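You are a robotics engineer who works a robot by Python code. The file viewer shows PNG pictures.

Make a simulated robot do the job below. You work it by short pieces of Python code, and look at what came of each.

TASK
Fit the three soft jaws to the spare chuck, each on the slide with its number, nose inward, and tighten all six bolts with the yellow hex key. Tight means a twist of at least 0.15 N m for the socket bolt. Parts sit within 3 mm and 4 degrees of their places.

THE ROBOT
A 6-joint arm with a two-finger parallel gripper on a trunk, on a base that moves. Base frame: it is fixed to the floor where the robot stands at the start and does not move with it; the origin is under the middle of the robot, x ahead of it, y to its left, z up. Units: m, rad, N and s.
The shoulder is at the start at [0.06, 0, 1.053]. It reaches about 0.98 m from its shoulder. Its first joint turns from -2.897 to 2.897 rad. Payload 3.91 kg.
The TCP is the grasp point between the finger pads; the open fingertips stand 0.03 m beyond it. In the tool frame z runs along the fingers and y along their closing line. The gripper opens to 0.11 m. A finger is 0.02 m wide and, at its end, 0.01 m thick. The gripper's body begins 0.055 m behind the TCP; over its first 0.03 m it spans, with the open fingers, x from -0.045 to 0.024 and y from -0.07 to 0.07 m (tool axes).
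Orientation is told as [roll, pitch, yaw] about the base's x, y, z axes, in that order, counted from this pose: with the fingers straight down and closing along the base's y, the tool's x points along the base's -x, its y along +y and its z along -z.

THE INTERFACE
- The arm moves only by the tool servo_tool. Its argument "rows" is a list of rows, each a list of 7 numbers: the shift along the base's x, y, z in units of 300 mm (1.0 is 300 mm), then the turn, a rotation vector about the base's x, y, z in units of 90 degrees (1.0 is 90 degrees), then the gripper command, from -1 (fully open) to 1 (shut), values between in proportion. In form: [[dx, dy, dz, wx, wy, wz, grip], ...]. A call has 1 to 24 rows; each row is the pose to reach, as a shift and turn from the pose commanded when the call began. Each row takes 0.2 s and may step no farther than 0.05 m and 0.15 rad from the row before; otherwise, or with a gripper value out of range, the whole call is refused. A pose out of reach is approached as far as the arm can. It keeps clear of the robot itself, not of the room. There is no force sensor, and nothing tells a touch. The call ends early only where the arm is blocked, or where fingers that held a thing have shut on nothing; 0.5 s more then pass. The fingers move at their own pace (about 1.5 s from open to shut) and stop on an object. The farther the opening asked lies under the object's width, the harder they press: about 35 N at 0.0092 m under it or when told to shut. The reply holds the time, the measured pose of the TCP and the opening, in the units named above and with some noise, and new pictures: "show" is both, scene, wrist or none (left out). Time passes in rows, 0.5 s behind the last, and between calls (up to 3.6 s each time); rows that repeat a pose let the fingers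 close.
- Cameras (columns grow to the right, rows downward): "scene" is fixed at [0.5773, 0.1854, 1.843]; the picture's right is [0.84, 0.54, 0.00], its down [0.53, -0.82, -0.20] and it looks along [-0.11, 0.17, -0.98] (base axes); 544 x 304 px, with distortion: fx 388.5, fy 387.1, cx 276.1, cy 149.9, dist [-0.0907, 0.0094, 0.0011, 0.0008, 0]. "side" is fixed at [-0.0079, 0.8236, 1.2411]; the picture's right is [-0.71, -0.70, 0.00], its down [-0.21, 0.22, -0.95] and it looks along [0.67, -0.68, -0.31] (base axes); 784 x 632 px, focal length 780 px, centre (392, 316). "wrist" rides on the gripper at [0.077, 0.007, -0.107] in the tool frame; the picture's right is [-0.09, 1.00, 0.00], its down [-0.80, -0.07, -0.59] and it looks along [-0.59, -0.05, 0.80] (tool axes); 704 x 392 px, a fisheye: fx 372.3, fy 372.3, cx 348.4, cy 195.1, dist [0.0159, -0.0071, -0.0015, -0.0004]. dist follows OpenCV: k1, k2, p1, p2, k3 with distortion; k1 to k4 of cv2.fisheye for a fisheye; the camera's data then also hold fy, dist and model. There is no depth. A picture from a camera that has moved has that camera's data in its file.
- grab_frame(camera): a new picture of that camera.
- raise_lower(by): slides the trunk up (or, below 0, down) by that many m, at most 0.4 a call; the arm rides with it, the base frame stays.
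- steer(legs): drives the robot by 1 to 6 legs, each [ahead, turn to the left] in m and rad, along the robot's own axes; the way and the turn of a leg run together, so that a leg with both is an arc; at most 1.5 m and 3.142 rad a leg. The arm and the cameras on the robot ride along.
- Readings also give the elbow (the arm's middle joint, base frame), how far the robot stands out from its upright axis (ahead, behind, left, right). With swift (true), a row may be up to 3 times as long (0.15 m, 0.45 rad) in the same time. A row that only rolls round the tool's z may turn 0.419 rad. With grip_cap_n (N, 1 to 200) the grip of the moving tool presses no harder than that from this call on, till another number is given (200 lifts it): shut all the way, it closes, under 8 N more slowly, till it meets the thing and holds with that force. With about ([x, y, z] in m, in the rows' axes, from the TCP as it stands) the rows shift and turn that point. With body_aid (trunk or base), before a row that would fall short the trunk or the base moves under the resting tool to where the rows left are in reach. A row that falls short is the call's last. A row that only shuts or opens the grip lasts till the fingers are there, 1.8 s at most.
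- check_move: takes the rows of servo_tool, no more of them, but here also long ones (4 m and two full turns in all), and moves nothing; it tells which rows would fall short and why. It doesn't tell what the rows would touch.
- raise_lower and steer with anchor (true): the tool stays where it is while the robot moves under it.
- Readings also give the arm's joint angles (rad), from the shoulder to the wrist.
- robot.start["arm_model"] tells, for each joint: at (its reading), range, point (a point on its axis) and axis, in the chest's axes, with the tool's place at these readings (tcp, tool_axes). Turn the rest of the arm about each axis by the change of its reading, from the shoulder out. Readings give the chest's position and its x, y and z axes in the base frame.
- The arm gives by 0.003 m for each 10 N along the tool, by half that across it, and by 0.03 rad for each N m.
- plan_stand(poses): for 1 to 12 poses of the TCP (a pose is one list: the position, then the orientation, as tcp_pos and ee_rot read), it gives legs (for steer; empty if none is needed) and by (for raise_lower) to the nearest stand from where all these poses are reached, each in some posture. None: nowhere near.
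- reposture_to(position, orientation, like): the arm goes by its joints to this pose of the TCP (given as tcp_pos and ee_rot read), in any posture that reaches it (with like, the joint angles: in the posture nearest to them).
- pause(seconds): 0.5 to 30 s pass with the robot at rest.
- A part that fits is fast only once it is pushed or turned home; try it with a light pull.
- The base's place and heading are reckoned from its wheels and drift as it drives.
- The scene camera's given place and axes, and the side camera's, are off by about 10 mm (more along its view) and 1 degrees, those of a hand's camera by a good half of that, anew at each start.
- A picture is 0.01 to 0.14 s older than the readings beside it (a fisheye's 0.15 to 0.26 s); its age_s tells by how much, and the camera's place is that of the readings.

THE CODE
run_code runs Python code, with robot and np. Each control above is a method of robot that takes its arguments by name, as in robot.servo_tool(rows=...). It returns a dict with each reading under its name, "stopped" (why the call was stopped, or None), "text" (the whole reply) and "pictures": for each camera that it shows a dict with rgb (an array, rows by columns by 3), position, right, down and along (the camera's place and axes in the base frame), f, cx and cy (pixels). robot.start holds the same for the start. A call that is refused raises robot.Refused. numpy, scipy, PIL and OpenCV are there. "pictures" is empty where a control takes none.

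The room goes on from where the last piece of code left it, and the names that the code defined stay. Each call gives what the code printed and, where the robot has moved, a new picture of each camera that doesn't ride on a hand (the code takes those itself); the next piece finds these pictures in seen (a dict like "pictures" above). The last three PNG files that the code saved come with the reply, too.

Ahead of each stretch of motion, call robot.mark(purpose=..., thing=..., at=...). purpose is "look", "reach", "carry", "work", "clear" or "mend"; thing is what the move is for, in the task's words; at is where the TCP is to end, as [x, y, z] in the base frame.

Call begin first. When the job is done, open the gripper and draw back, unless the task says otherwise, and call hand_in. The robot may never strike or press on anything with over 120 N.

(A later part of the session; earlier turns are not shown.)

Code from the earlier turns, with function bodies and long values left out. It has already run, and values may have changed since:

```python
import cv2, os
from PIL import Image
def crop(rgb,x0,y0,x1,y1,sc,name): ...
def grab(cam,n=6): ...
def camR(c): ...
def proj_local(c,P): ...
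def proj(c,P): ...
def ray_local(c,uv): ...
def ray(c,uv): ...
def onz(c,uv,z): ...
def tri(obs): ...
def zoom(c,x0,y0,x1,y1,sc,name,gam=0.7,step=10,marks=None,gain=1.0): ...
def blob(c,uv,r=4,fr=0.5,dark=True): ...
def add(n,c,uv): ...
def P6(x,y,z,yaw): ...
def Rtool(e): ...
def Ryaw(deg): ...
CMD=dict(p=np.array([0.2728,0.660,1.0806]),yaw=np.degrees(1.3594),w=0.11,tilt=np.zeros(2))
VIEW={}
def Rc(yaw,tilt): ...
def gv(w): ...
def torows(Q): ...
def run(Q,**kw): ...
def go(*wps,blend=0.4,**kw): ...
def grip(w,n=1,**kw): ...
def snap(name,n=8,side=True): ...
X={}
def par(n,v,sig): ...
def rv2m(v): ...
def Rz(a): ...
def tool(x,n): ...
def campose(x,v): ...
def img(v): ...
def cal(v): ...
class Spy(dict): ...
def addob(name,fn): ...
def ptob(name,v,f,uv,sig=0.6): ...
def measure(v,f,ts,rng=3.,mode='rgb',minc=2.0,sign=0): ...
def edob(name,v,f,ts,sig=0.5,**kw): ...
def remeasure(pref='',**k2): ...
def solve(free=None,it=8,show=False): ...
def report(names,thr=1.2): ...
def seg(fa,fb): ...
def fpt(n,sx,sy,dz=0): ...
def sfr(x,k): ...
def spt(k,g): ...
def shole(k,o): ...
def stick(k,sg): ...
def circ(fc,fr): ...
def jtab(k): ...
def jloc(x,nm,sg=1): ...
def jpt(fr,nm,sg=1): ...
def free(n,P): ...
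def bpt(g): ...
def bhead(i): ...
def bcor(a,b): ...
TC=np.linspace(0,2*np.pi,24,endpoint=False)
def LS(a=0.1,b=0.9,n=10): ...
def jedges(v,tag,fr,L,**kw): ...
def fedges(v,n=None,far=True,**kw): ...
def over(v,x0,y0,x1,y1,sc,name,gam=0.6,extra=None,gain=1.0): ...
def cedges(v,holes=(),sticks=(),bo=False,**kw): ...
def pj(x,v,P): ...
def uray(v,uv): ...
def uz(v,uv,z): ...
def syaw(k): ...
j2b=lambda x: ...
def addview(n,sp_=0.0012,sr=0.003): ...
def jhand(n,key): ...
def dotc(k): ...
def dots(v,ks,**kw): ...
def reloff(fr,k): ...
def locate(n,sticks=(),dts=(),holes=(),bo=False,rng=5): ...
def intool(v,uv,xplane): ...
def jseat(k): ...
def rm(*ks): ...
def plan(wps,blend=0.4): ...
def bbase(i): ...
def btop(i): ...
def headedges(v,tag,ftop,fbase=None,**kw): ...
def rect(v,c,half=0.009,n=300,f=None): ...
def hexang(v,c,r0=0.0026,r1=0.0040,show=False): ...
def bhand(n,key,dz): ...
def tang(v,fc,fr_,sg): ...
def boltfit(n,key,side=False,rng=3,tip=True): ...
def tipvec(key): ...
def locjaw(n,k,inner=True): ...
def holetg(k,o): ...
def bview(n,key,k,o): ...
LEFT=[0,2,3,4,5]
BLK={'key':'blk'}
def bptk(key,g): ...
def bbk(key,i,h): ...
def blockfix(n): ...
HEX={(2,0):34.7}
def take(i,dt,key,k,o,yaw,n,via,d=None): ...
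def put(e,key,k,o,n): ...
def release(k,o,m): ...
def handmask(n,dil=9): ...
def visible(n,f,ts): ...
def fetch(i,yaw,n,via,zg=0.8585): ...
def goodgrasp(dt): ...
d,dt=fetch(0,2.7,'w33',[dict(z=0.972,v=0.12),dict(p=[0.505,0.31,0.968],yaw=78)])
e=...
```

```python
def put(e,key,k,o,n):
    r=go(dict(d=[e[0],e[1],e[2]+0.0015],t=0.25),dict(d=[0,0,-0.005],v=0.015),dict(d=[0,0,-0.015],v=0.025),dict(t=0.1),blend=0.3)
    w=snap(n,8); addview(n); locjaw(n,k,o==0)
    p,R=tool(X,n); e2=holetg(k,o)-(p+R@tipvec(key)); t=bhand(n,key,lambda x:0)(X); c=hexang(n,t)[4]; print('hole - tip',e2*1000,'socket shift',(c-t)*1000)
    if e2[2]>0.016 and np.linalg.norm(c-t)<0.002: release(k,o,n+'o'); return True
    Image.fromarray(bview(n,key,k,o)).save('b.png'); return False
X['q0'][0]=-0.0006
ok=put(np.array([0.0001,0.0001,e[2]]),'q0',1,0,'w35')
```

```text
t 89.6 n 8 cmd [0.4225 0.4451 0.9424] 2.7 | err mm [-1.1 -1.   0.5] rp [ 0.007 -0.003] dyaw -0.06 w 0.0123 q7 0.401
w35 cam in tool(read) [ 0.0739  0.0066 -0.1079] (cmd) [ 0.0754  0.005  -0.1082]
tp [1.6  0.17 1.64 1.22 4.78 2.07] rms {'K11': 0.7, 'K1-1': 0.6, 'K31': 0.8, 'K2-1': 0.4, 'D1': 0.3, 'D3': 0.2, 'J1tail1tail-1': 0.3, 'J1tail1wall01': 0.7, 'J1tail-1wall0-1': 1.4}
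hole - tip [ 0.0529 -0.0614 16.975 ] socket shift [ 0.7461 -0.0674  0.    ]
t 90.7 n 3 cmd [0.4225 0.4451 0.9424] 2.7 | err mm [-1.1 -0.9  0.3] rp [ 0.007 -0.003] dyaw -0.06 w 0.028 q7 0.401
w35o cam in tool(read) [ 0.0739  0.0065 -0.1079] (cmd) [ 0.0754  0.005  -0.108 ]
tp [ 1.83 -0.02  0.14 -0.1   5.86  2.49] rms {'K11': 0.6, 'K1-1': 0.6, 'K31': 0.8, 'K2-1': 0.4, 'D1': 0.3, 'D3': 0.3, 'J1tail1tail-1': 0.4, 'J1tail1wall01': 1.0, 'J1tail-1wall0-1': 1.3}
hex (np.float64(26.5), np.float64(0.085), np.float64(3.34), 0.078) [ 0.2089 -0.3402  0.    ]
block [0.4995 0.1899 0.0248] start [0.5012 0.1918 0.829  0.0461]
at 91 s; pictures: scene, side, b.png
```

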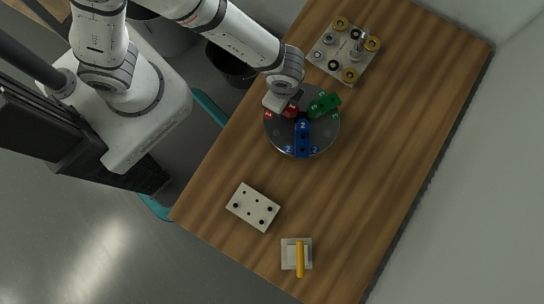

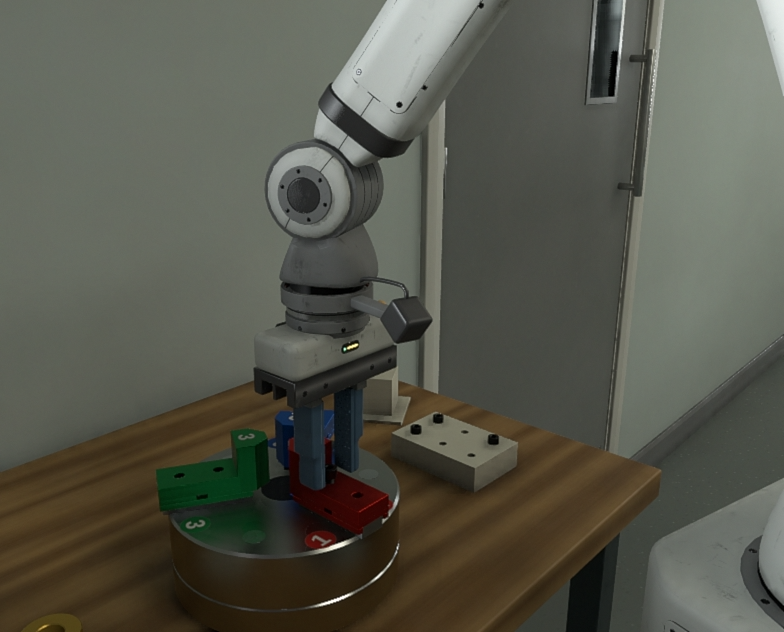

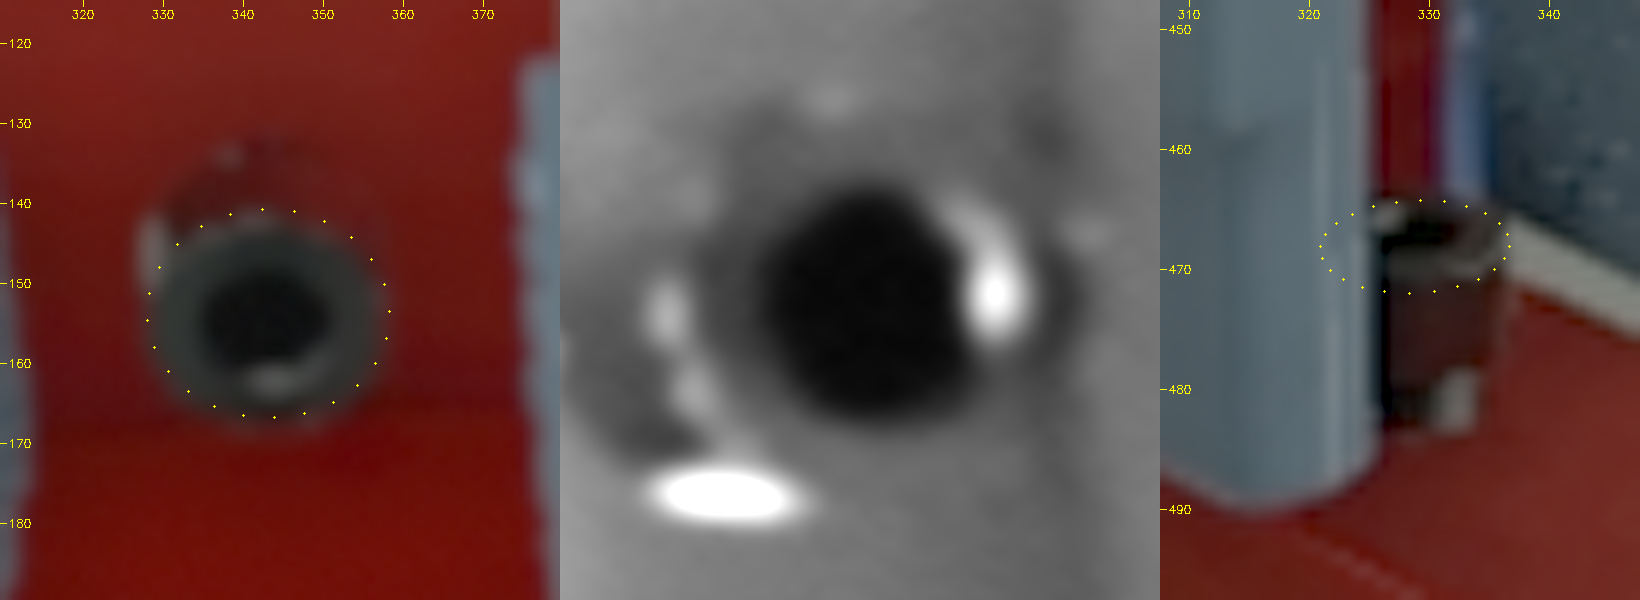

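```python
def take(i,dt,key,k,o,yaw,n,via,d=None):
    if d is not None: go(dict(d=d,t=0.2),blend=0.01)
    r=grip(0.0,2); LEFT.remove(i)
    par(key,[dt[0]-0.0002,0,dt[2],0,0],[.0007,.0002,.0005,.02,.005])
    tg=holetg(k,o)-Ryaw(yaw)@tipvec(key)+[0,0.0003,0]
    robot.mark(purpose='carry',thing='socket bolt',at=[float(tg[0]),float(tg[1]),0.942])
    assert 0.011<r['grip_width']<0.0135
    r=go(dict(d=[0.0006,0,0.004],t=0.2),dict(d=[0,0,0.028],v=0.05),*via,dict(p=[tg[0],tg[1],via[-1]['p'][2]+0.002],yaw=yaw,v=0.16),dict(z=tg[2]+0.003,v=0.04),dict(t=0.15),blend=0.4)
    w=snap(n,10); addview(n); locjaw(n,k,o==0)
    p,R=tool(X,n); e=holetg(k,o)-(p+R@tipvec(key)); print('hole - tip',e*1000)
    a=over(n,300,90,390,190,8,None,gam=.5,extra=np.vstack([circ(jpt(jseat(k),'ho' if o else 'hi'),lambda x:.0043)(X,TC),circ(bhand(n,key,lambda x:.0288),lambda x:.004)(X,TC),circ(bhand(n,key,lambda x:0),lambda x:.0064)(X,TC)]))
    u=pj(X,'sd',holetg(k,o))[0].astype(int)
    b=over('sd:'+n,u[0]-40,u[1]-60,u[0]+40,u[1]+20,10,None,gam=.5,extra=np.vstack([circ(bhand(n,key,lambda x:.0288),lambda x:.004)(X,TC[::2]),circ(bhand(n,key,lambda x:0),lambda x:.0064)(X,TC[::2])]))
    Image.fromarray(np.hstack([a,b])).save('a.png')
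    return e
d,dt=fetch(3,2.7,'w36',[dict(z=0.972,v=0.12),dict(p=[0.432,0.34,0.968])],zg=0.858)
if goodgrasp(dt): e=take(3,dt,'q3',1,1,2.7,'w37',[dict(d=[-0.002,0.01,0.03]),dict(p=[0.42,0.31,0.976])])
```

```text
t 93.8 n 15 cmd [0.4597 0.1693 0.858 ] 2.7 | err mm [ 1.3 -0.8  1.7] rp [ 0.005 -0.003] dyaw -0.06 w 0.028 q7 -0.314
w36 cam in tool(read) [ 0.0764  0.0061 -0.1065] (cmd) [ 0.0755  0.0048 -0.108 ]
head top in tool [ 0.82  0.41 23.3 ] world [ -0.78   0.44 -23.3 ] hex (np.float64(26.2), np.float64(0.144), np.float64(3.28), 0.108)
t 94.8 n 2 cmd [0.4597 0.1693 0.858 ] 2.7 | err mm [ 1.4 -1.3  1.6] rp [ 0.    -0.003] dyaw -0.01 w 0.012 q7 -0.307
t 98.5 n 18 cmd [0.3924 0.4433 0.9636] 2.7 | err mm [-0.4 -0.3 -0.3] rp [ 0.004 -0.005] dyaw -0.01 w 0.012 q7 0.438
w37 cam in tool(read) [ 0.074   0.0044 -0.1083] (cmd) [ 0.0749  0.0038 -0.1076]
tp [0.64 0.75 2.59 0.03 5.58 1.07] rms {'K11': 0.7, 'K1-1': 0.5, 'D1': 0.3, 'D3': 0.3, 'J1tail1tail-1': 0.7, 'J1tail1wall01': 0.6, 'J1tail-1wall0-1': 1.1}
hole - tip [-0.1883 -0.9547 -5.2384]
at 99 s; pictures: scene, side, c.png, a.png
```

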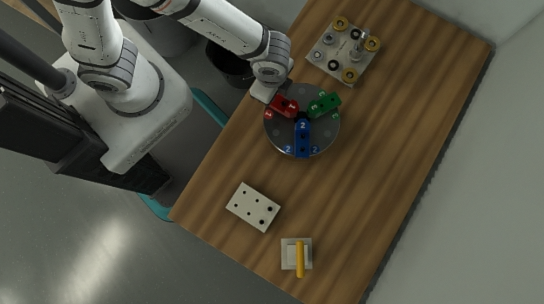

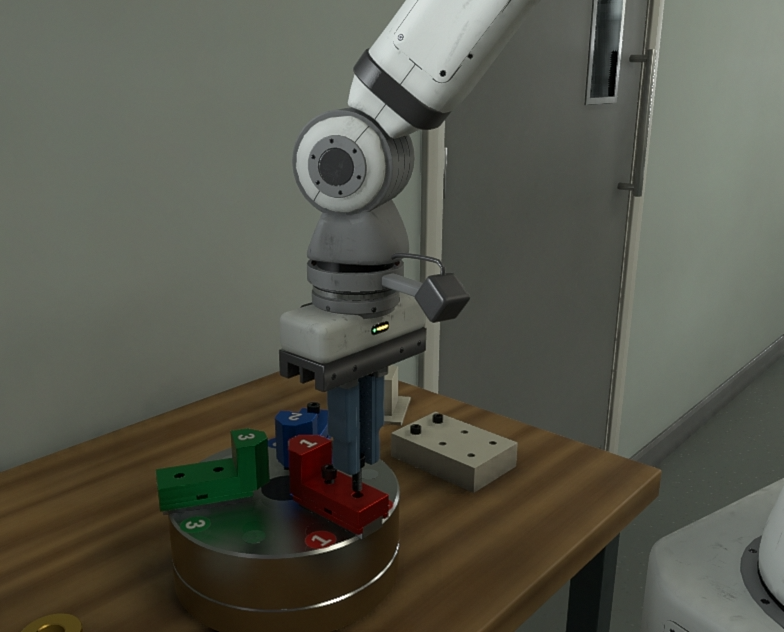

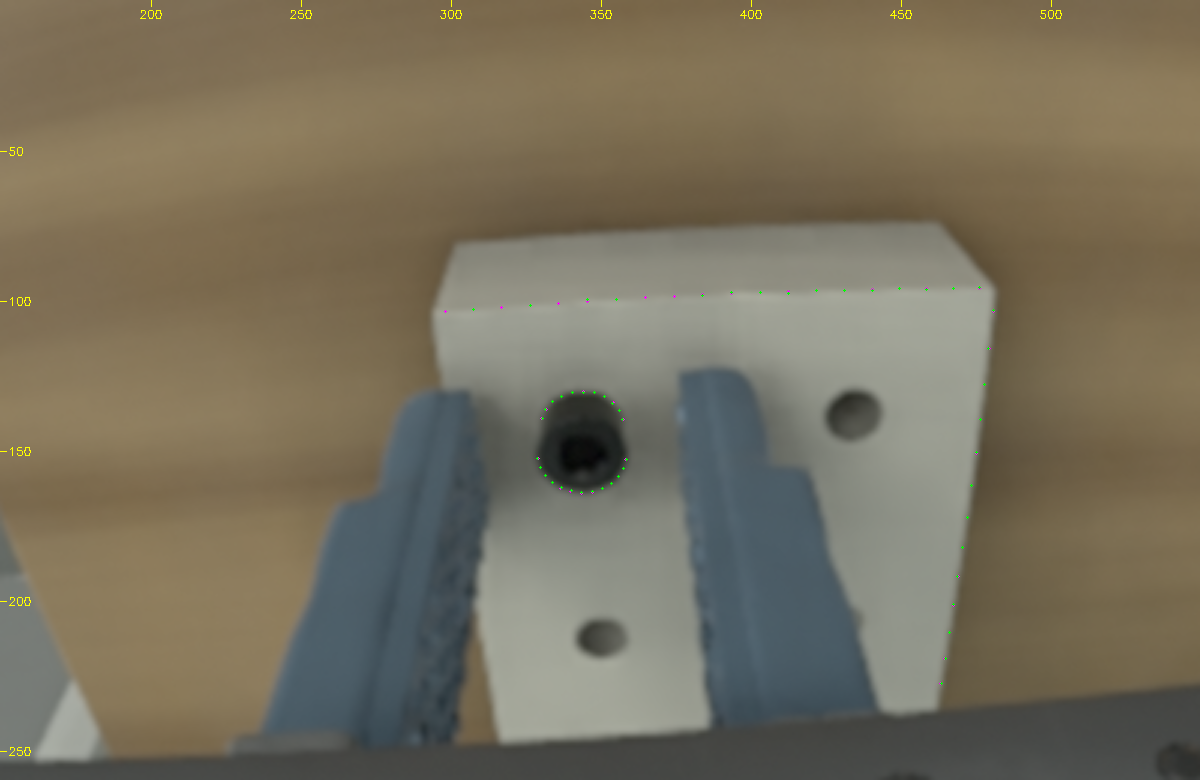

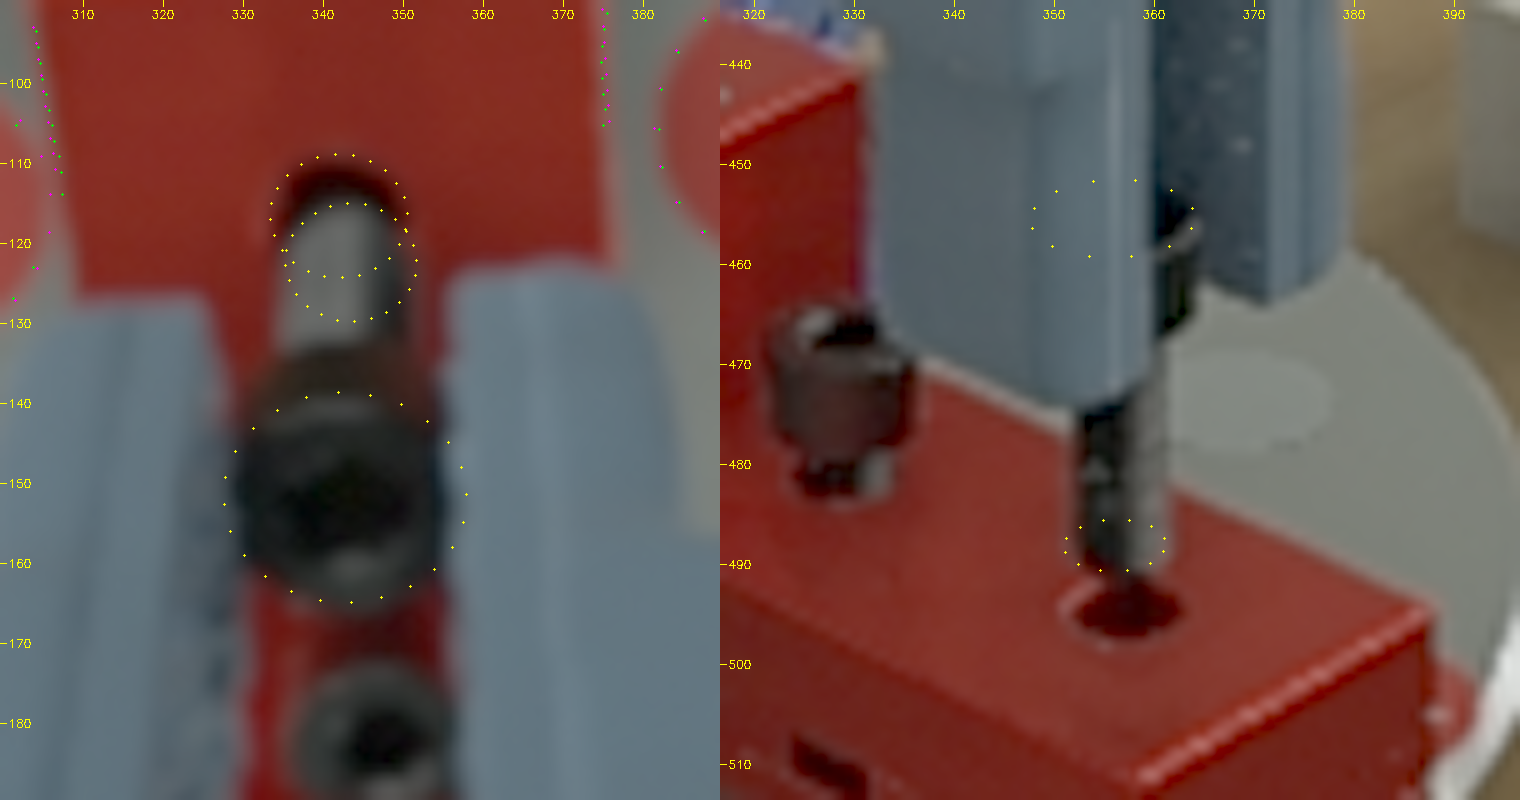

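```python
X['q3'][:3]=[0.0003,-0.0003,0.024]
ok=put(np.array([-0.0001,-0.0004,-0.0042]),'q3',1,1,'w38')
```

```text
t 100.3 n 8 cmd [0.3923 0.4429 0.9409] 2.7 | err mm [ 0.4 -0.9  2. ] rp [ 0.004 -0.005] dyaw -0.01 w 0.012 q7 0.435
w38 cam in tool(read) [ 0.0757  0.0078 -0.1068] (cmd) [ 0.0759  0.0065 -0.1085]
tp [-0.65  0.97  0.73 -2.23  4.02 -0.61] rms {'K11': 0.8, 'K1-1': 0.4, 'D1': 0.4, 'D3': 0.5, 'J1tail1tail-1': 0.3, 'J1tail1wall01': 0.8, 'J1tail-1wall0-1': 1.1}
hole - tip [ 0.0526  0.1702 17.7154] socket shift [0.2187 0.2686 0.    ]
t 101.5 n 3 cmd [0.3923 0.4429 0.9409] 2.7 | err mm [ 0.5 -1.7  0.7] rp [ 0.004 -0.005] dyaw -0.01 w 0.0279 q7 0.433
w38o cam in tool(read) [ 0.0753  0.0063 -0.1077] (cmd) [ 0.0754  0.0042 -0.108 ]
tp [-0.1   0.82  0.82 -0.06  5.95  0.4 ] rms {'K11': 0.9, 'K1-1': 0.5, 'D1': 0.8, 'D3': 0.4, 'J1tail1tail-1': 0.8, 'J1tail1wall01': 1.0, 'J1tail-1wall0-1': 1.1}
hex (np.float64(27.3), np.float64(0.144), np.float64(3.3), 0.058) [ 0.2572 -0.246   0.    ]
block [0.4998 0.1901 0.0252] start [0.5012 0.1918 0.829  0.0461]
at 102 s; pictures: scene, side, b.png
```

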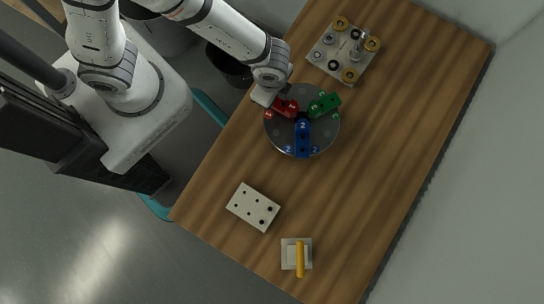

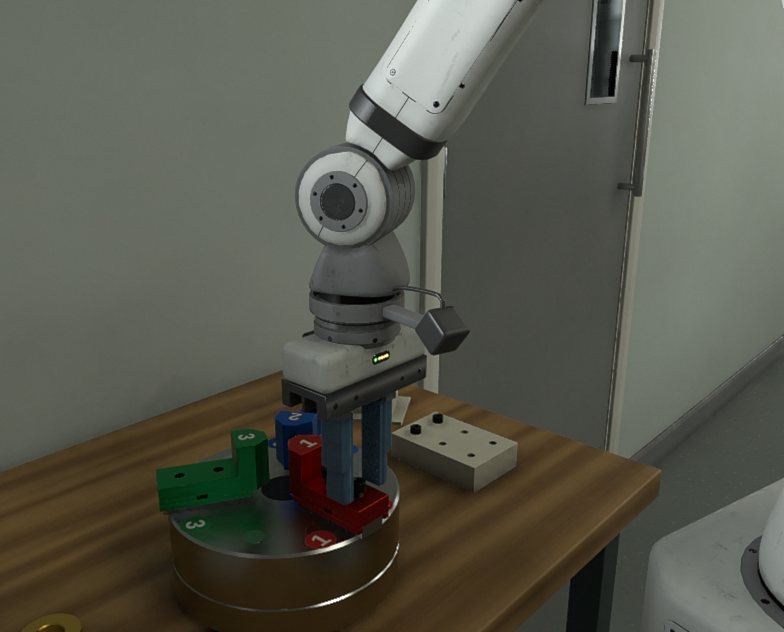

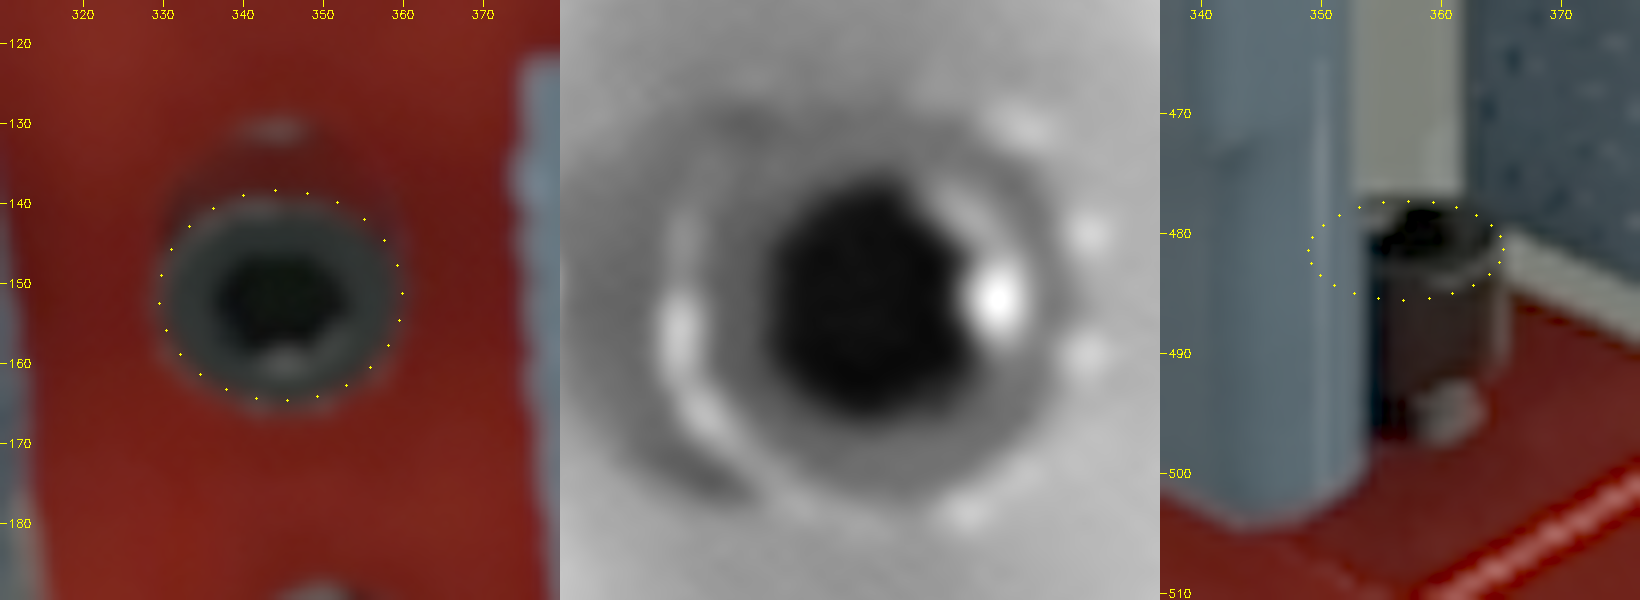

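```python
d,dt=fetch(2,-117.3,'w39',[dict(z=0.972,v=0.12),dict(p=[0.43,0.36,0.972],yaw=-38)],zg=0.858)
if goodgrasp(dt): e=take(2,dt,'q2',3,0,-117.3,'w40',[dict(d=[0,0.01,0.035]),dict(p=[0.535,0.32,0.996])])
```

```text
t 106.1 n 22 cmd [0.5388 0.2114 0.858 ] -117.3 | err mm [-0.4 -0.4  1. ] rp [ 0.003 -0.005] dyaw 0.24 w 0.0279 q7 1.93
w39 cam in tool(read) [ 0.0775  0.0101 -0.107 ] (cmd) [ 0.0775  0.0092 -0.1076]
head top in tool [ 0.6  -0.44 22.76] world [ -0.13   0.61 -22.77] hex (np.float64(29.9), np.float64(0.051), np.float64(3.36), 0.036)
t 107.1 n 2 cmd [0.5388 0.2114 0.858 ] -117.3 | err mm [-0.1 -0.5  1. ] rp [ 0.003 -0.003] dyaw 0.24 w 0.012 q7 1.925
t 111.5 n 21 cmd [0.5053 0.4968 0.9631] -117.3 | err mm [-0.5 -0.5 -0. ] rp [ 0.003 -0.006] dyaw 0.24 w 0.012 q7 2.525
w40 cam in tool(read) [ 0.0782  0.0098 -0.108 ] (cmd) [ 0.0782  0.0089 -0.1076]
tp [0.5  0.11 1.04 0.38 1.39 0.33] rms {'K31': 0.8, 'K3-1': 0.5, 'K21': 0.4, 'K1-1': 0.6, 'D3': 0.3, 'D2': 0.3, 'J3tail1tail-1': 0.4, 'J3tail1wall01': 1.4, 'J3tail-1wall0-1': 0.8}
hole - tip [ 0.0554  0.4292 -4.0342]
at 111 s; pictures: scene, side, c.png, a.png
```

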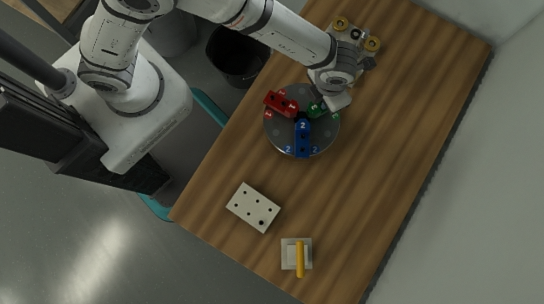

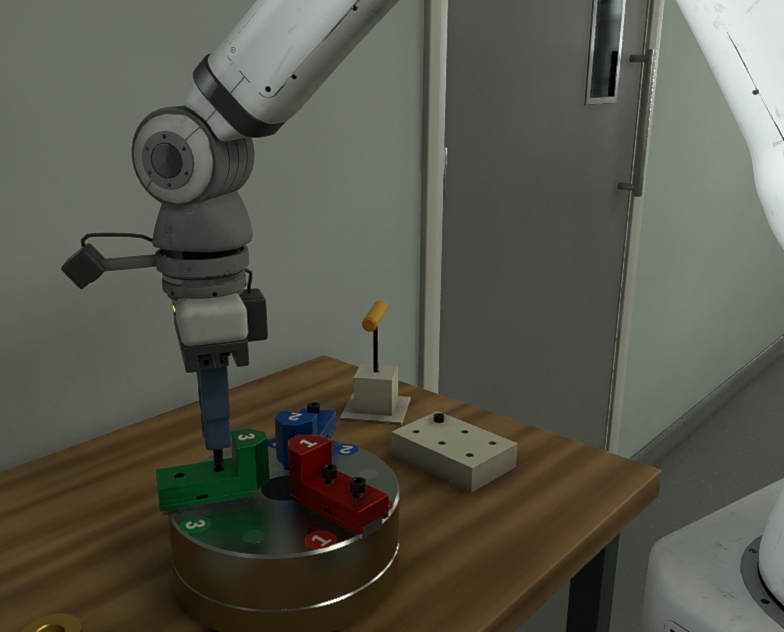

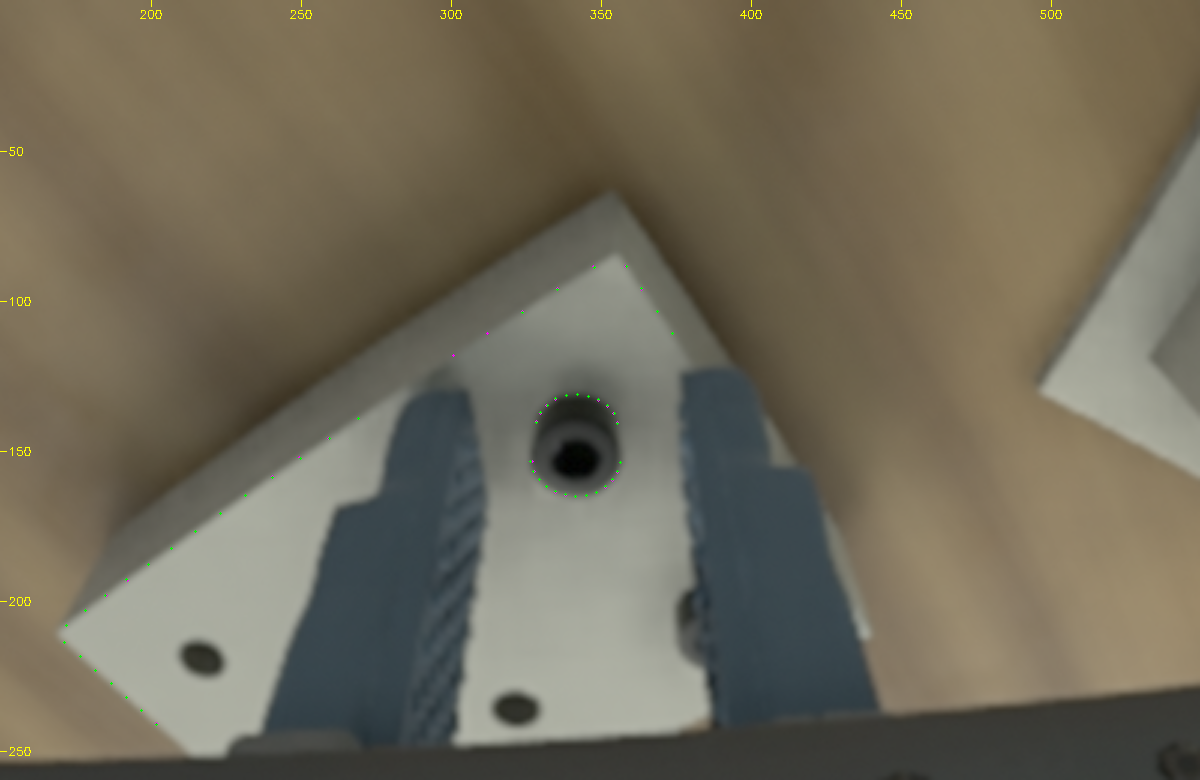

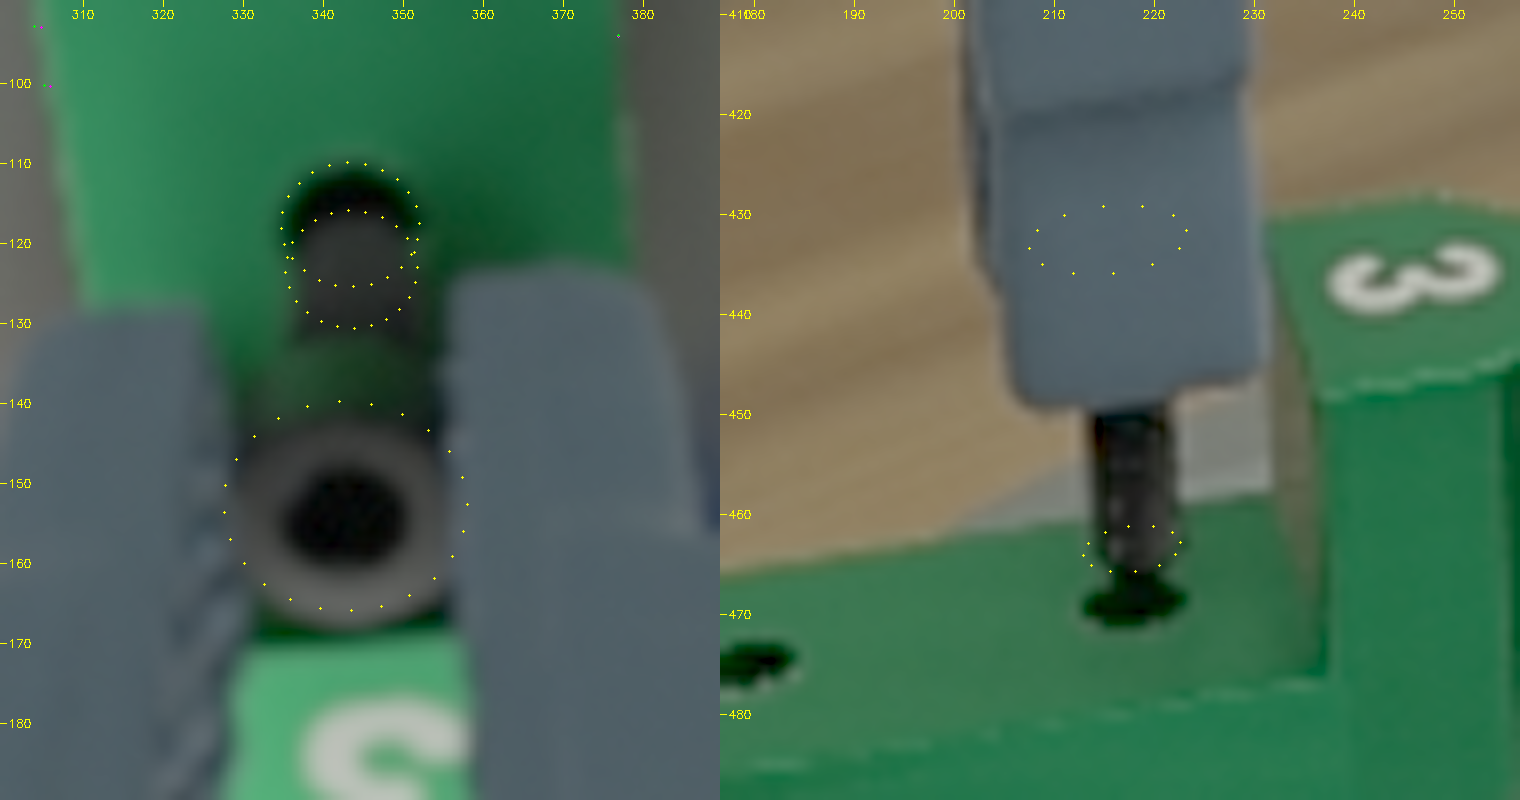

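```python
X['q2'][0]=-0.0003
ok=put(np.array([0.0003,0.00065,-0.004]),'q2',3,0,'w41')
if ok:
    d,dt=fetch(5,-117.3,'w42',[dict(z=0.98,v=0.12),dict(p=[0.527,0.33,0.975])],zg=0.858)
    if goodgrasp(dt): e=take(5,dt,'q5',3,1,-117.3,'w43',[dict(d=[0,0.01,0.035]),dict(p=[0.538,0.31,0.996])])
```

```text
t 113.2 n 8 cmd [0.5056 0.4975 0.9406] -117.3 | err mm [-0.4 -0.4  3.4] rp [ 0.001 -0.006] dyaw 0.24 w 0.012 q7 2.525
w41 cam in tool(read) [ 0.0777  0.0095 -0.1053] (cmd) [ 0.0778  0.0089 -0.1082]
tp [ 0.39 -0.14 -1.21  0.66 -1.2   0.26] rms {'K31': 0.9, 'K3-1': 0.5, 'K21': 0.3, 'K1-1': 0.6, 'D3': 0.2, 'D2': 0.2, 'J3tail1tail-1': 0.6, 'J3tail1wall01': 1.1, 'J3tail-1wall0-1': 1.0}
hole - tip [ 0.1216  0.4534 17.319 ] socket shift [0.2202 0.2804 0.    ]
t 114.4 n 3 cmd [0.5056 0.4975 0.9406] -117.3 | err mm [ 1.1 -1.7  3.2] rp [ 0.002 -0.005] dyaw 0.24 w 0.028 q7 2.524
w41o cam in tool(read) [ 0.0771  0.0092 -0.1047] (cmd) [ 0.0766  0.0104 -0.1075]
tp [-0.57  0.57 -2.34  2.17 -1.55  1.43] rms {'K31': 0.8, 'K3-1': 0.6, 'K21': 0.4, 'K1-1': 0.6, 'D3': 0.2, 'D2': 0.2, 'J3tail1tail-1': 0.5, 'J3tail1wall01': 1.1, 'J3tail-1wall0-1': 0.6}
hex (np.float64(38.5), np.float64(0.057), np.float64(3.33), 0.068) [-0.3398 -0.3168  0.    ]
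block [0.4999 0.1884 0.0187] start [0.5012 0.1918 0.829  0.0461]
t 118.0 n 17 cmd [0.5398 0.1696 0.858 ] -117.3 | err mm [ 0.7 -1.1  2. ] rp [ 0.002 -0.005] dyaw 0.24 w 0.0277 q7 1.841
w42 cam in tool(read) [ 0.0776  0.0092 -0.1063] (cmd) [ 0.0775  0.0098 -0.1079]
head top in tool [ 0.57 -1.32 23.08] world [ -0.94   1.01 -23.08] hex (np.float64(26.0), np.float64(0.042), np.float64(3.36), 0.032)
at 118 s; pictures: scene, side, b.png, c.png
```

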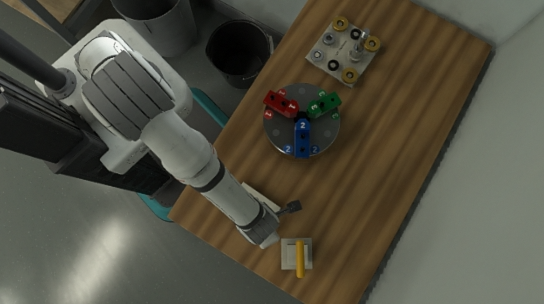

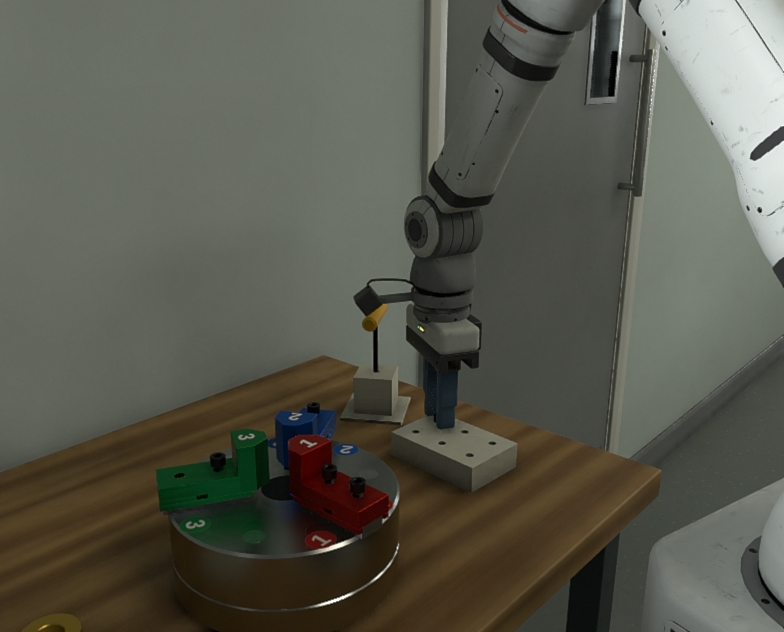

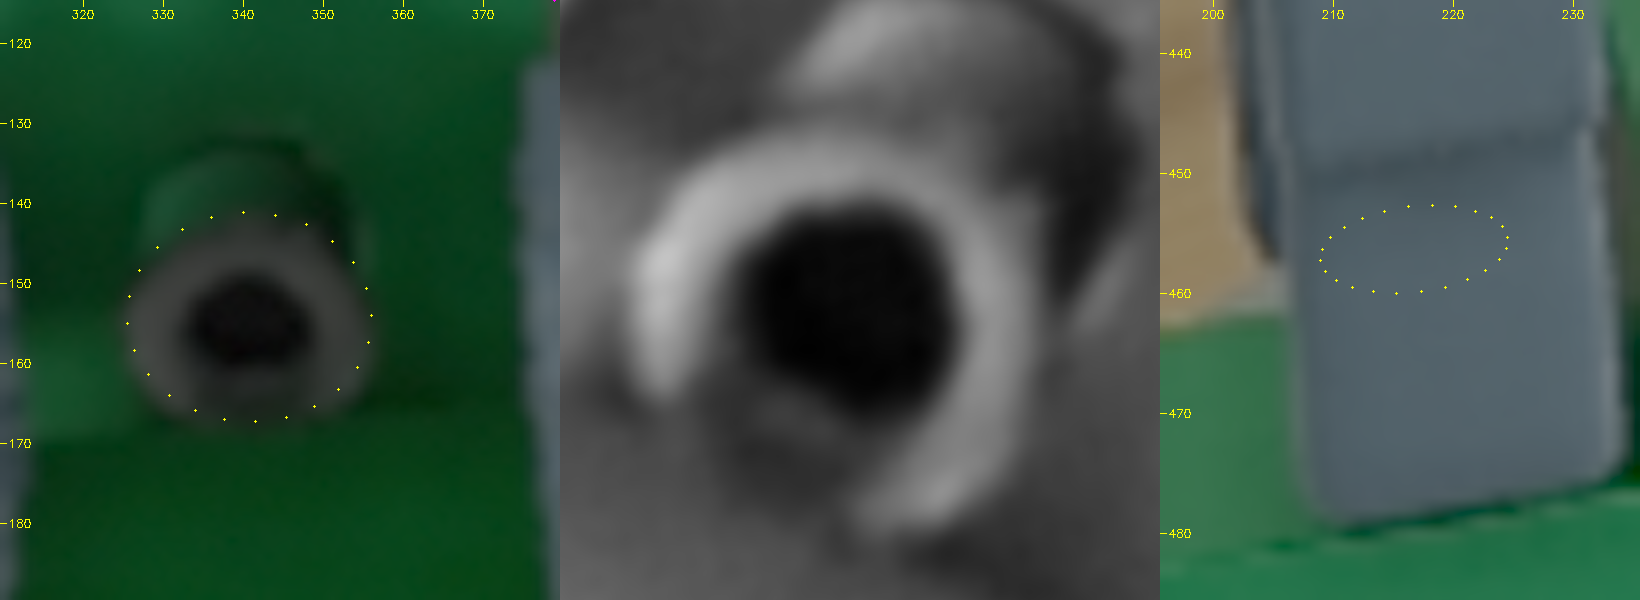

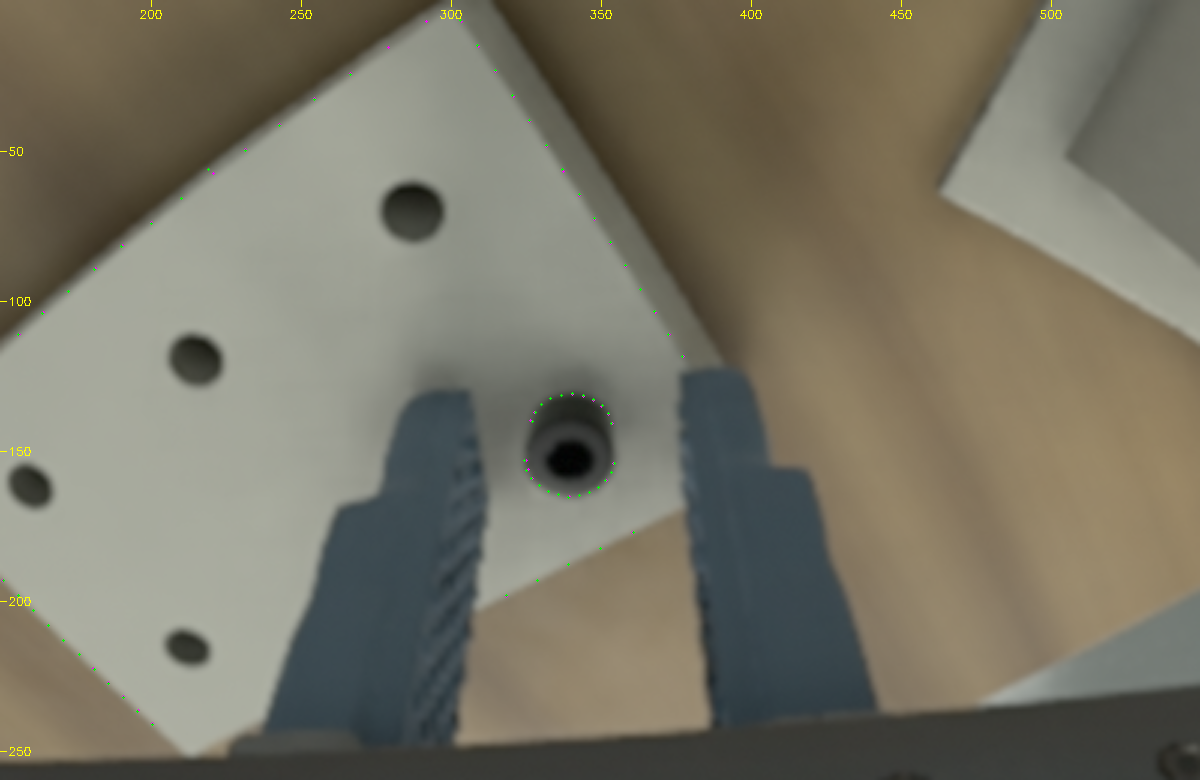

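```python
e=take(5,np.array([-0.0003,0,dt[2]+0.0003]),'q5',3,1,-117.3,'w43',[dict(d=[0,0.01,0.035]),dict(p=[0.538,0.31,0.996])],d=[-0.0009,0.0008,0])
```

```text
t 118.5 n 2 cmd [0.5389 0.1704 0.858 ] -117.3 | err mm [ 1.5 -1.7  2. ] rp [ 0.002 -0.005] dyaw 0.24 w 0.0276 q7 1.843
t 119.5 n 2 cmd [0.5389 0.1704 0.858 ] -117.3 | err mm [0.1 0.2 1.9] rp [ 0.002 -0.004] dyaw 0.3 w 0.0123 q7 1.838
t 124.5 n 23 cmd [0.5203 0.526  0.9637] -117.3 | err mm [ 0.4 -0.5  1. ] rp [ 0.002 -0.005] dyaw 0.24 w 0.0123 q7 2.56
w43 cam in tool(read) [ 0.0788  0.0096 -0.1059] (cmd) [ 0.0791  0.0096 -0.1065]
tp [ 0.35 -0.39 -0.39 -0.06  1.92  0.38] rms {'K31': 1.4, 'K3-1': 0.7, 'D3': 0.3, 'D2': 0.2, 'J3tail1tail-1': 0.6, 'J3tail1wall01': 0.6, 'J3tail-1wall0-1': 0.4}
hole - tip [-0.6468  0.8469 -3.5859]
at 124 s; pictures: scene, side, a.png
```

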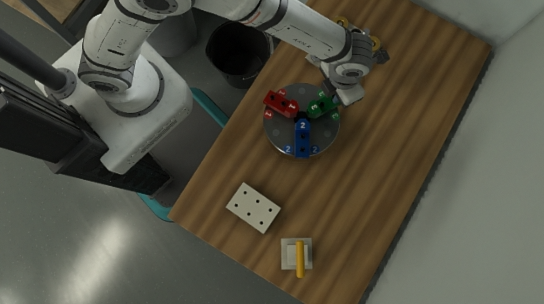

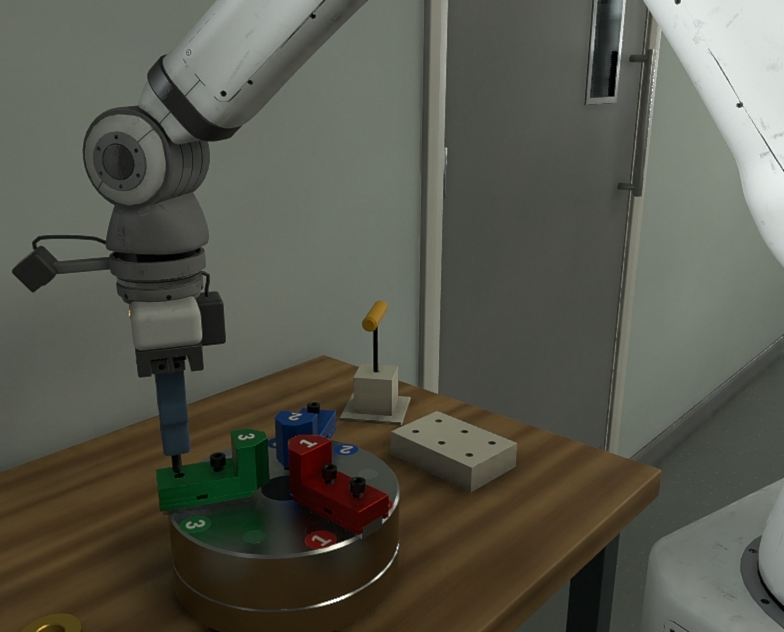

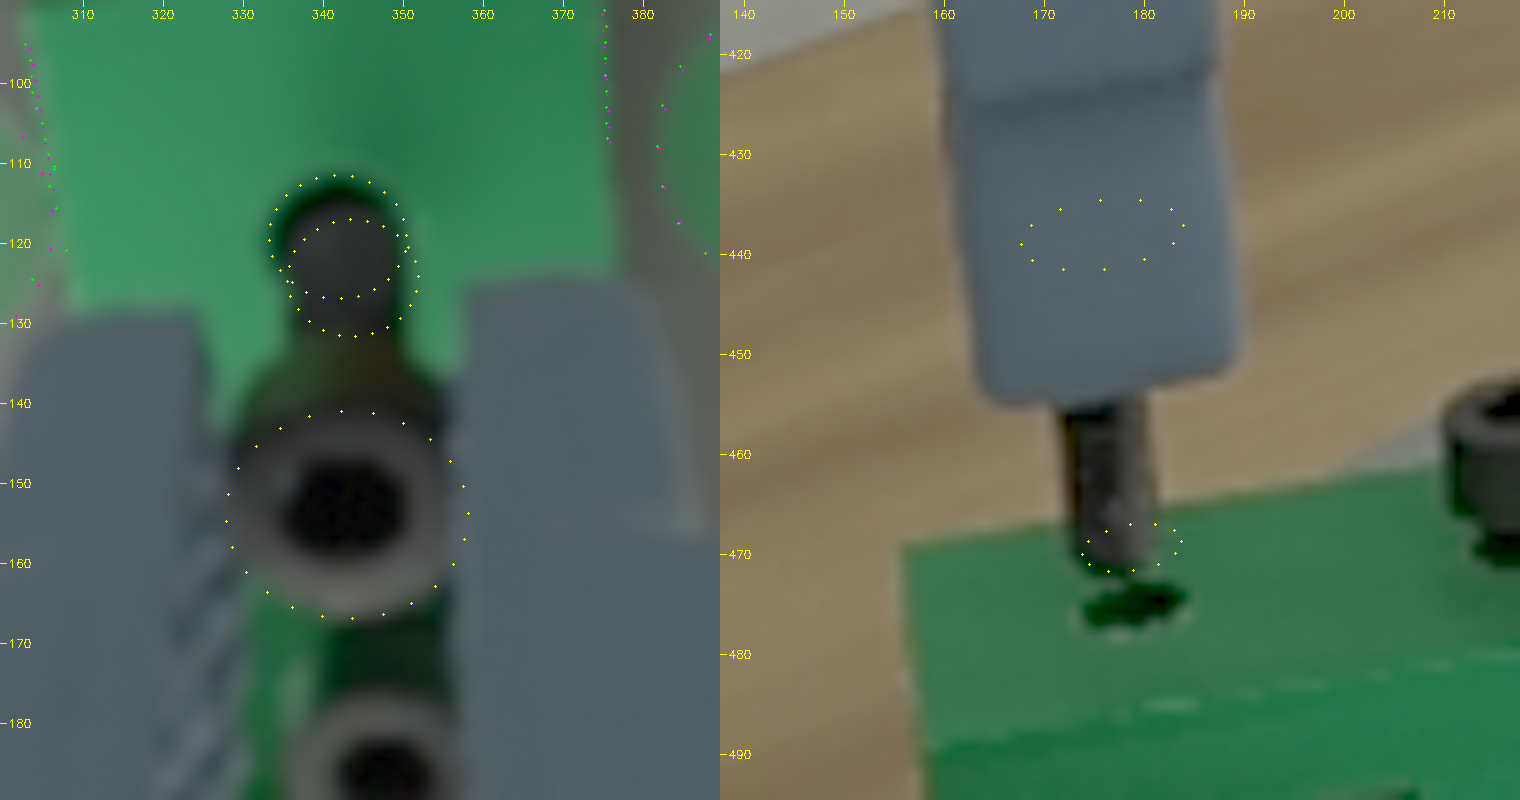

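```python
r=go(dict(d=[-0.0009,-0.0005,-0.002],t=0.25),dict(d=[0,0,-0.005],v=0.015),dict(d=[0.0004,0.0007,-0.015],v=0.025),dict(t=0.1),blend=0.3)
n='w44'; w=snap(n,8); addview(n); locjaw(n,3,False)
p,R=tool(X,n); e2=holetg(3,1)-(p+R@tipvec('q5')); t=bhand(n,'q5',lambda x:0)(X); c=hexang(n,t)[4]; print('hole - tip',e2*1000,'socket shift',(c-t)*1000)
if e2[2]>0.016 and np.linalg.norm(c-t)<0.002: release(3,1,'w44o')
```

```text
t 126.1 n 8 cmd [0.5198 0.5262 0.9417] -117.3 | err mm [-0.7 -0.8  0.4] rp [ 0.002 -0.005] dyaw 0.24 w 0.0123 q7 2.56
w44 cam in tool(read) [ 0.0771  0.0114 -0.1073] (cmd) [ 0.0766  0.0107 -0.1073]
tp [ 0.67 -0.36  2.41  2.4   0.05  0.54] rms {'K31': 1.0, 'K3-1': 0.6, 'D3': 0.4, 'D2': 0.2, 'J3tail1tail-1': 1.3, 'J3tail1wall01': 1.2, 'J3tail-1wall0-1': 0.8}
hole - tip [ 0.5961  0.7934 16.2157] socket shift [0.0923 0.3281 0.    ]
t 127.3 n 3 cmd [0.5198 0.5262 0.9417] -117.3 | err mm [-0.6 -0.4 -0.1] rp [ 0.002 -0.007] dyaw 0.19 w 0.0283 q7 2.56
w44o cam in tool(read) [ 0.0768  0.0113 -0.1075] (cmd) [ 0.077   0.0105 -0.1069]
tp [ 0.75 -0.78  0.9   2.55 -0.77  1.03] rms {'K31': 1.0, 'K3-1': 0.7, 'D3': 0.4, 'D2': 0.2, 'J3tail1tail-1': 1.4, 'J3tail1wall01': 0.3, 'J3tail-1wall0-1': 0.8}
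hex (np.float64(33.7), np.float64(0.02), np.float64(3.43), 0.007) [-0.4511 -0.6672  0.    ]
at 127 s; pictures: scene, side, b.png
```

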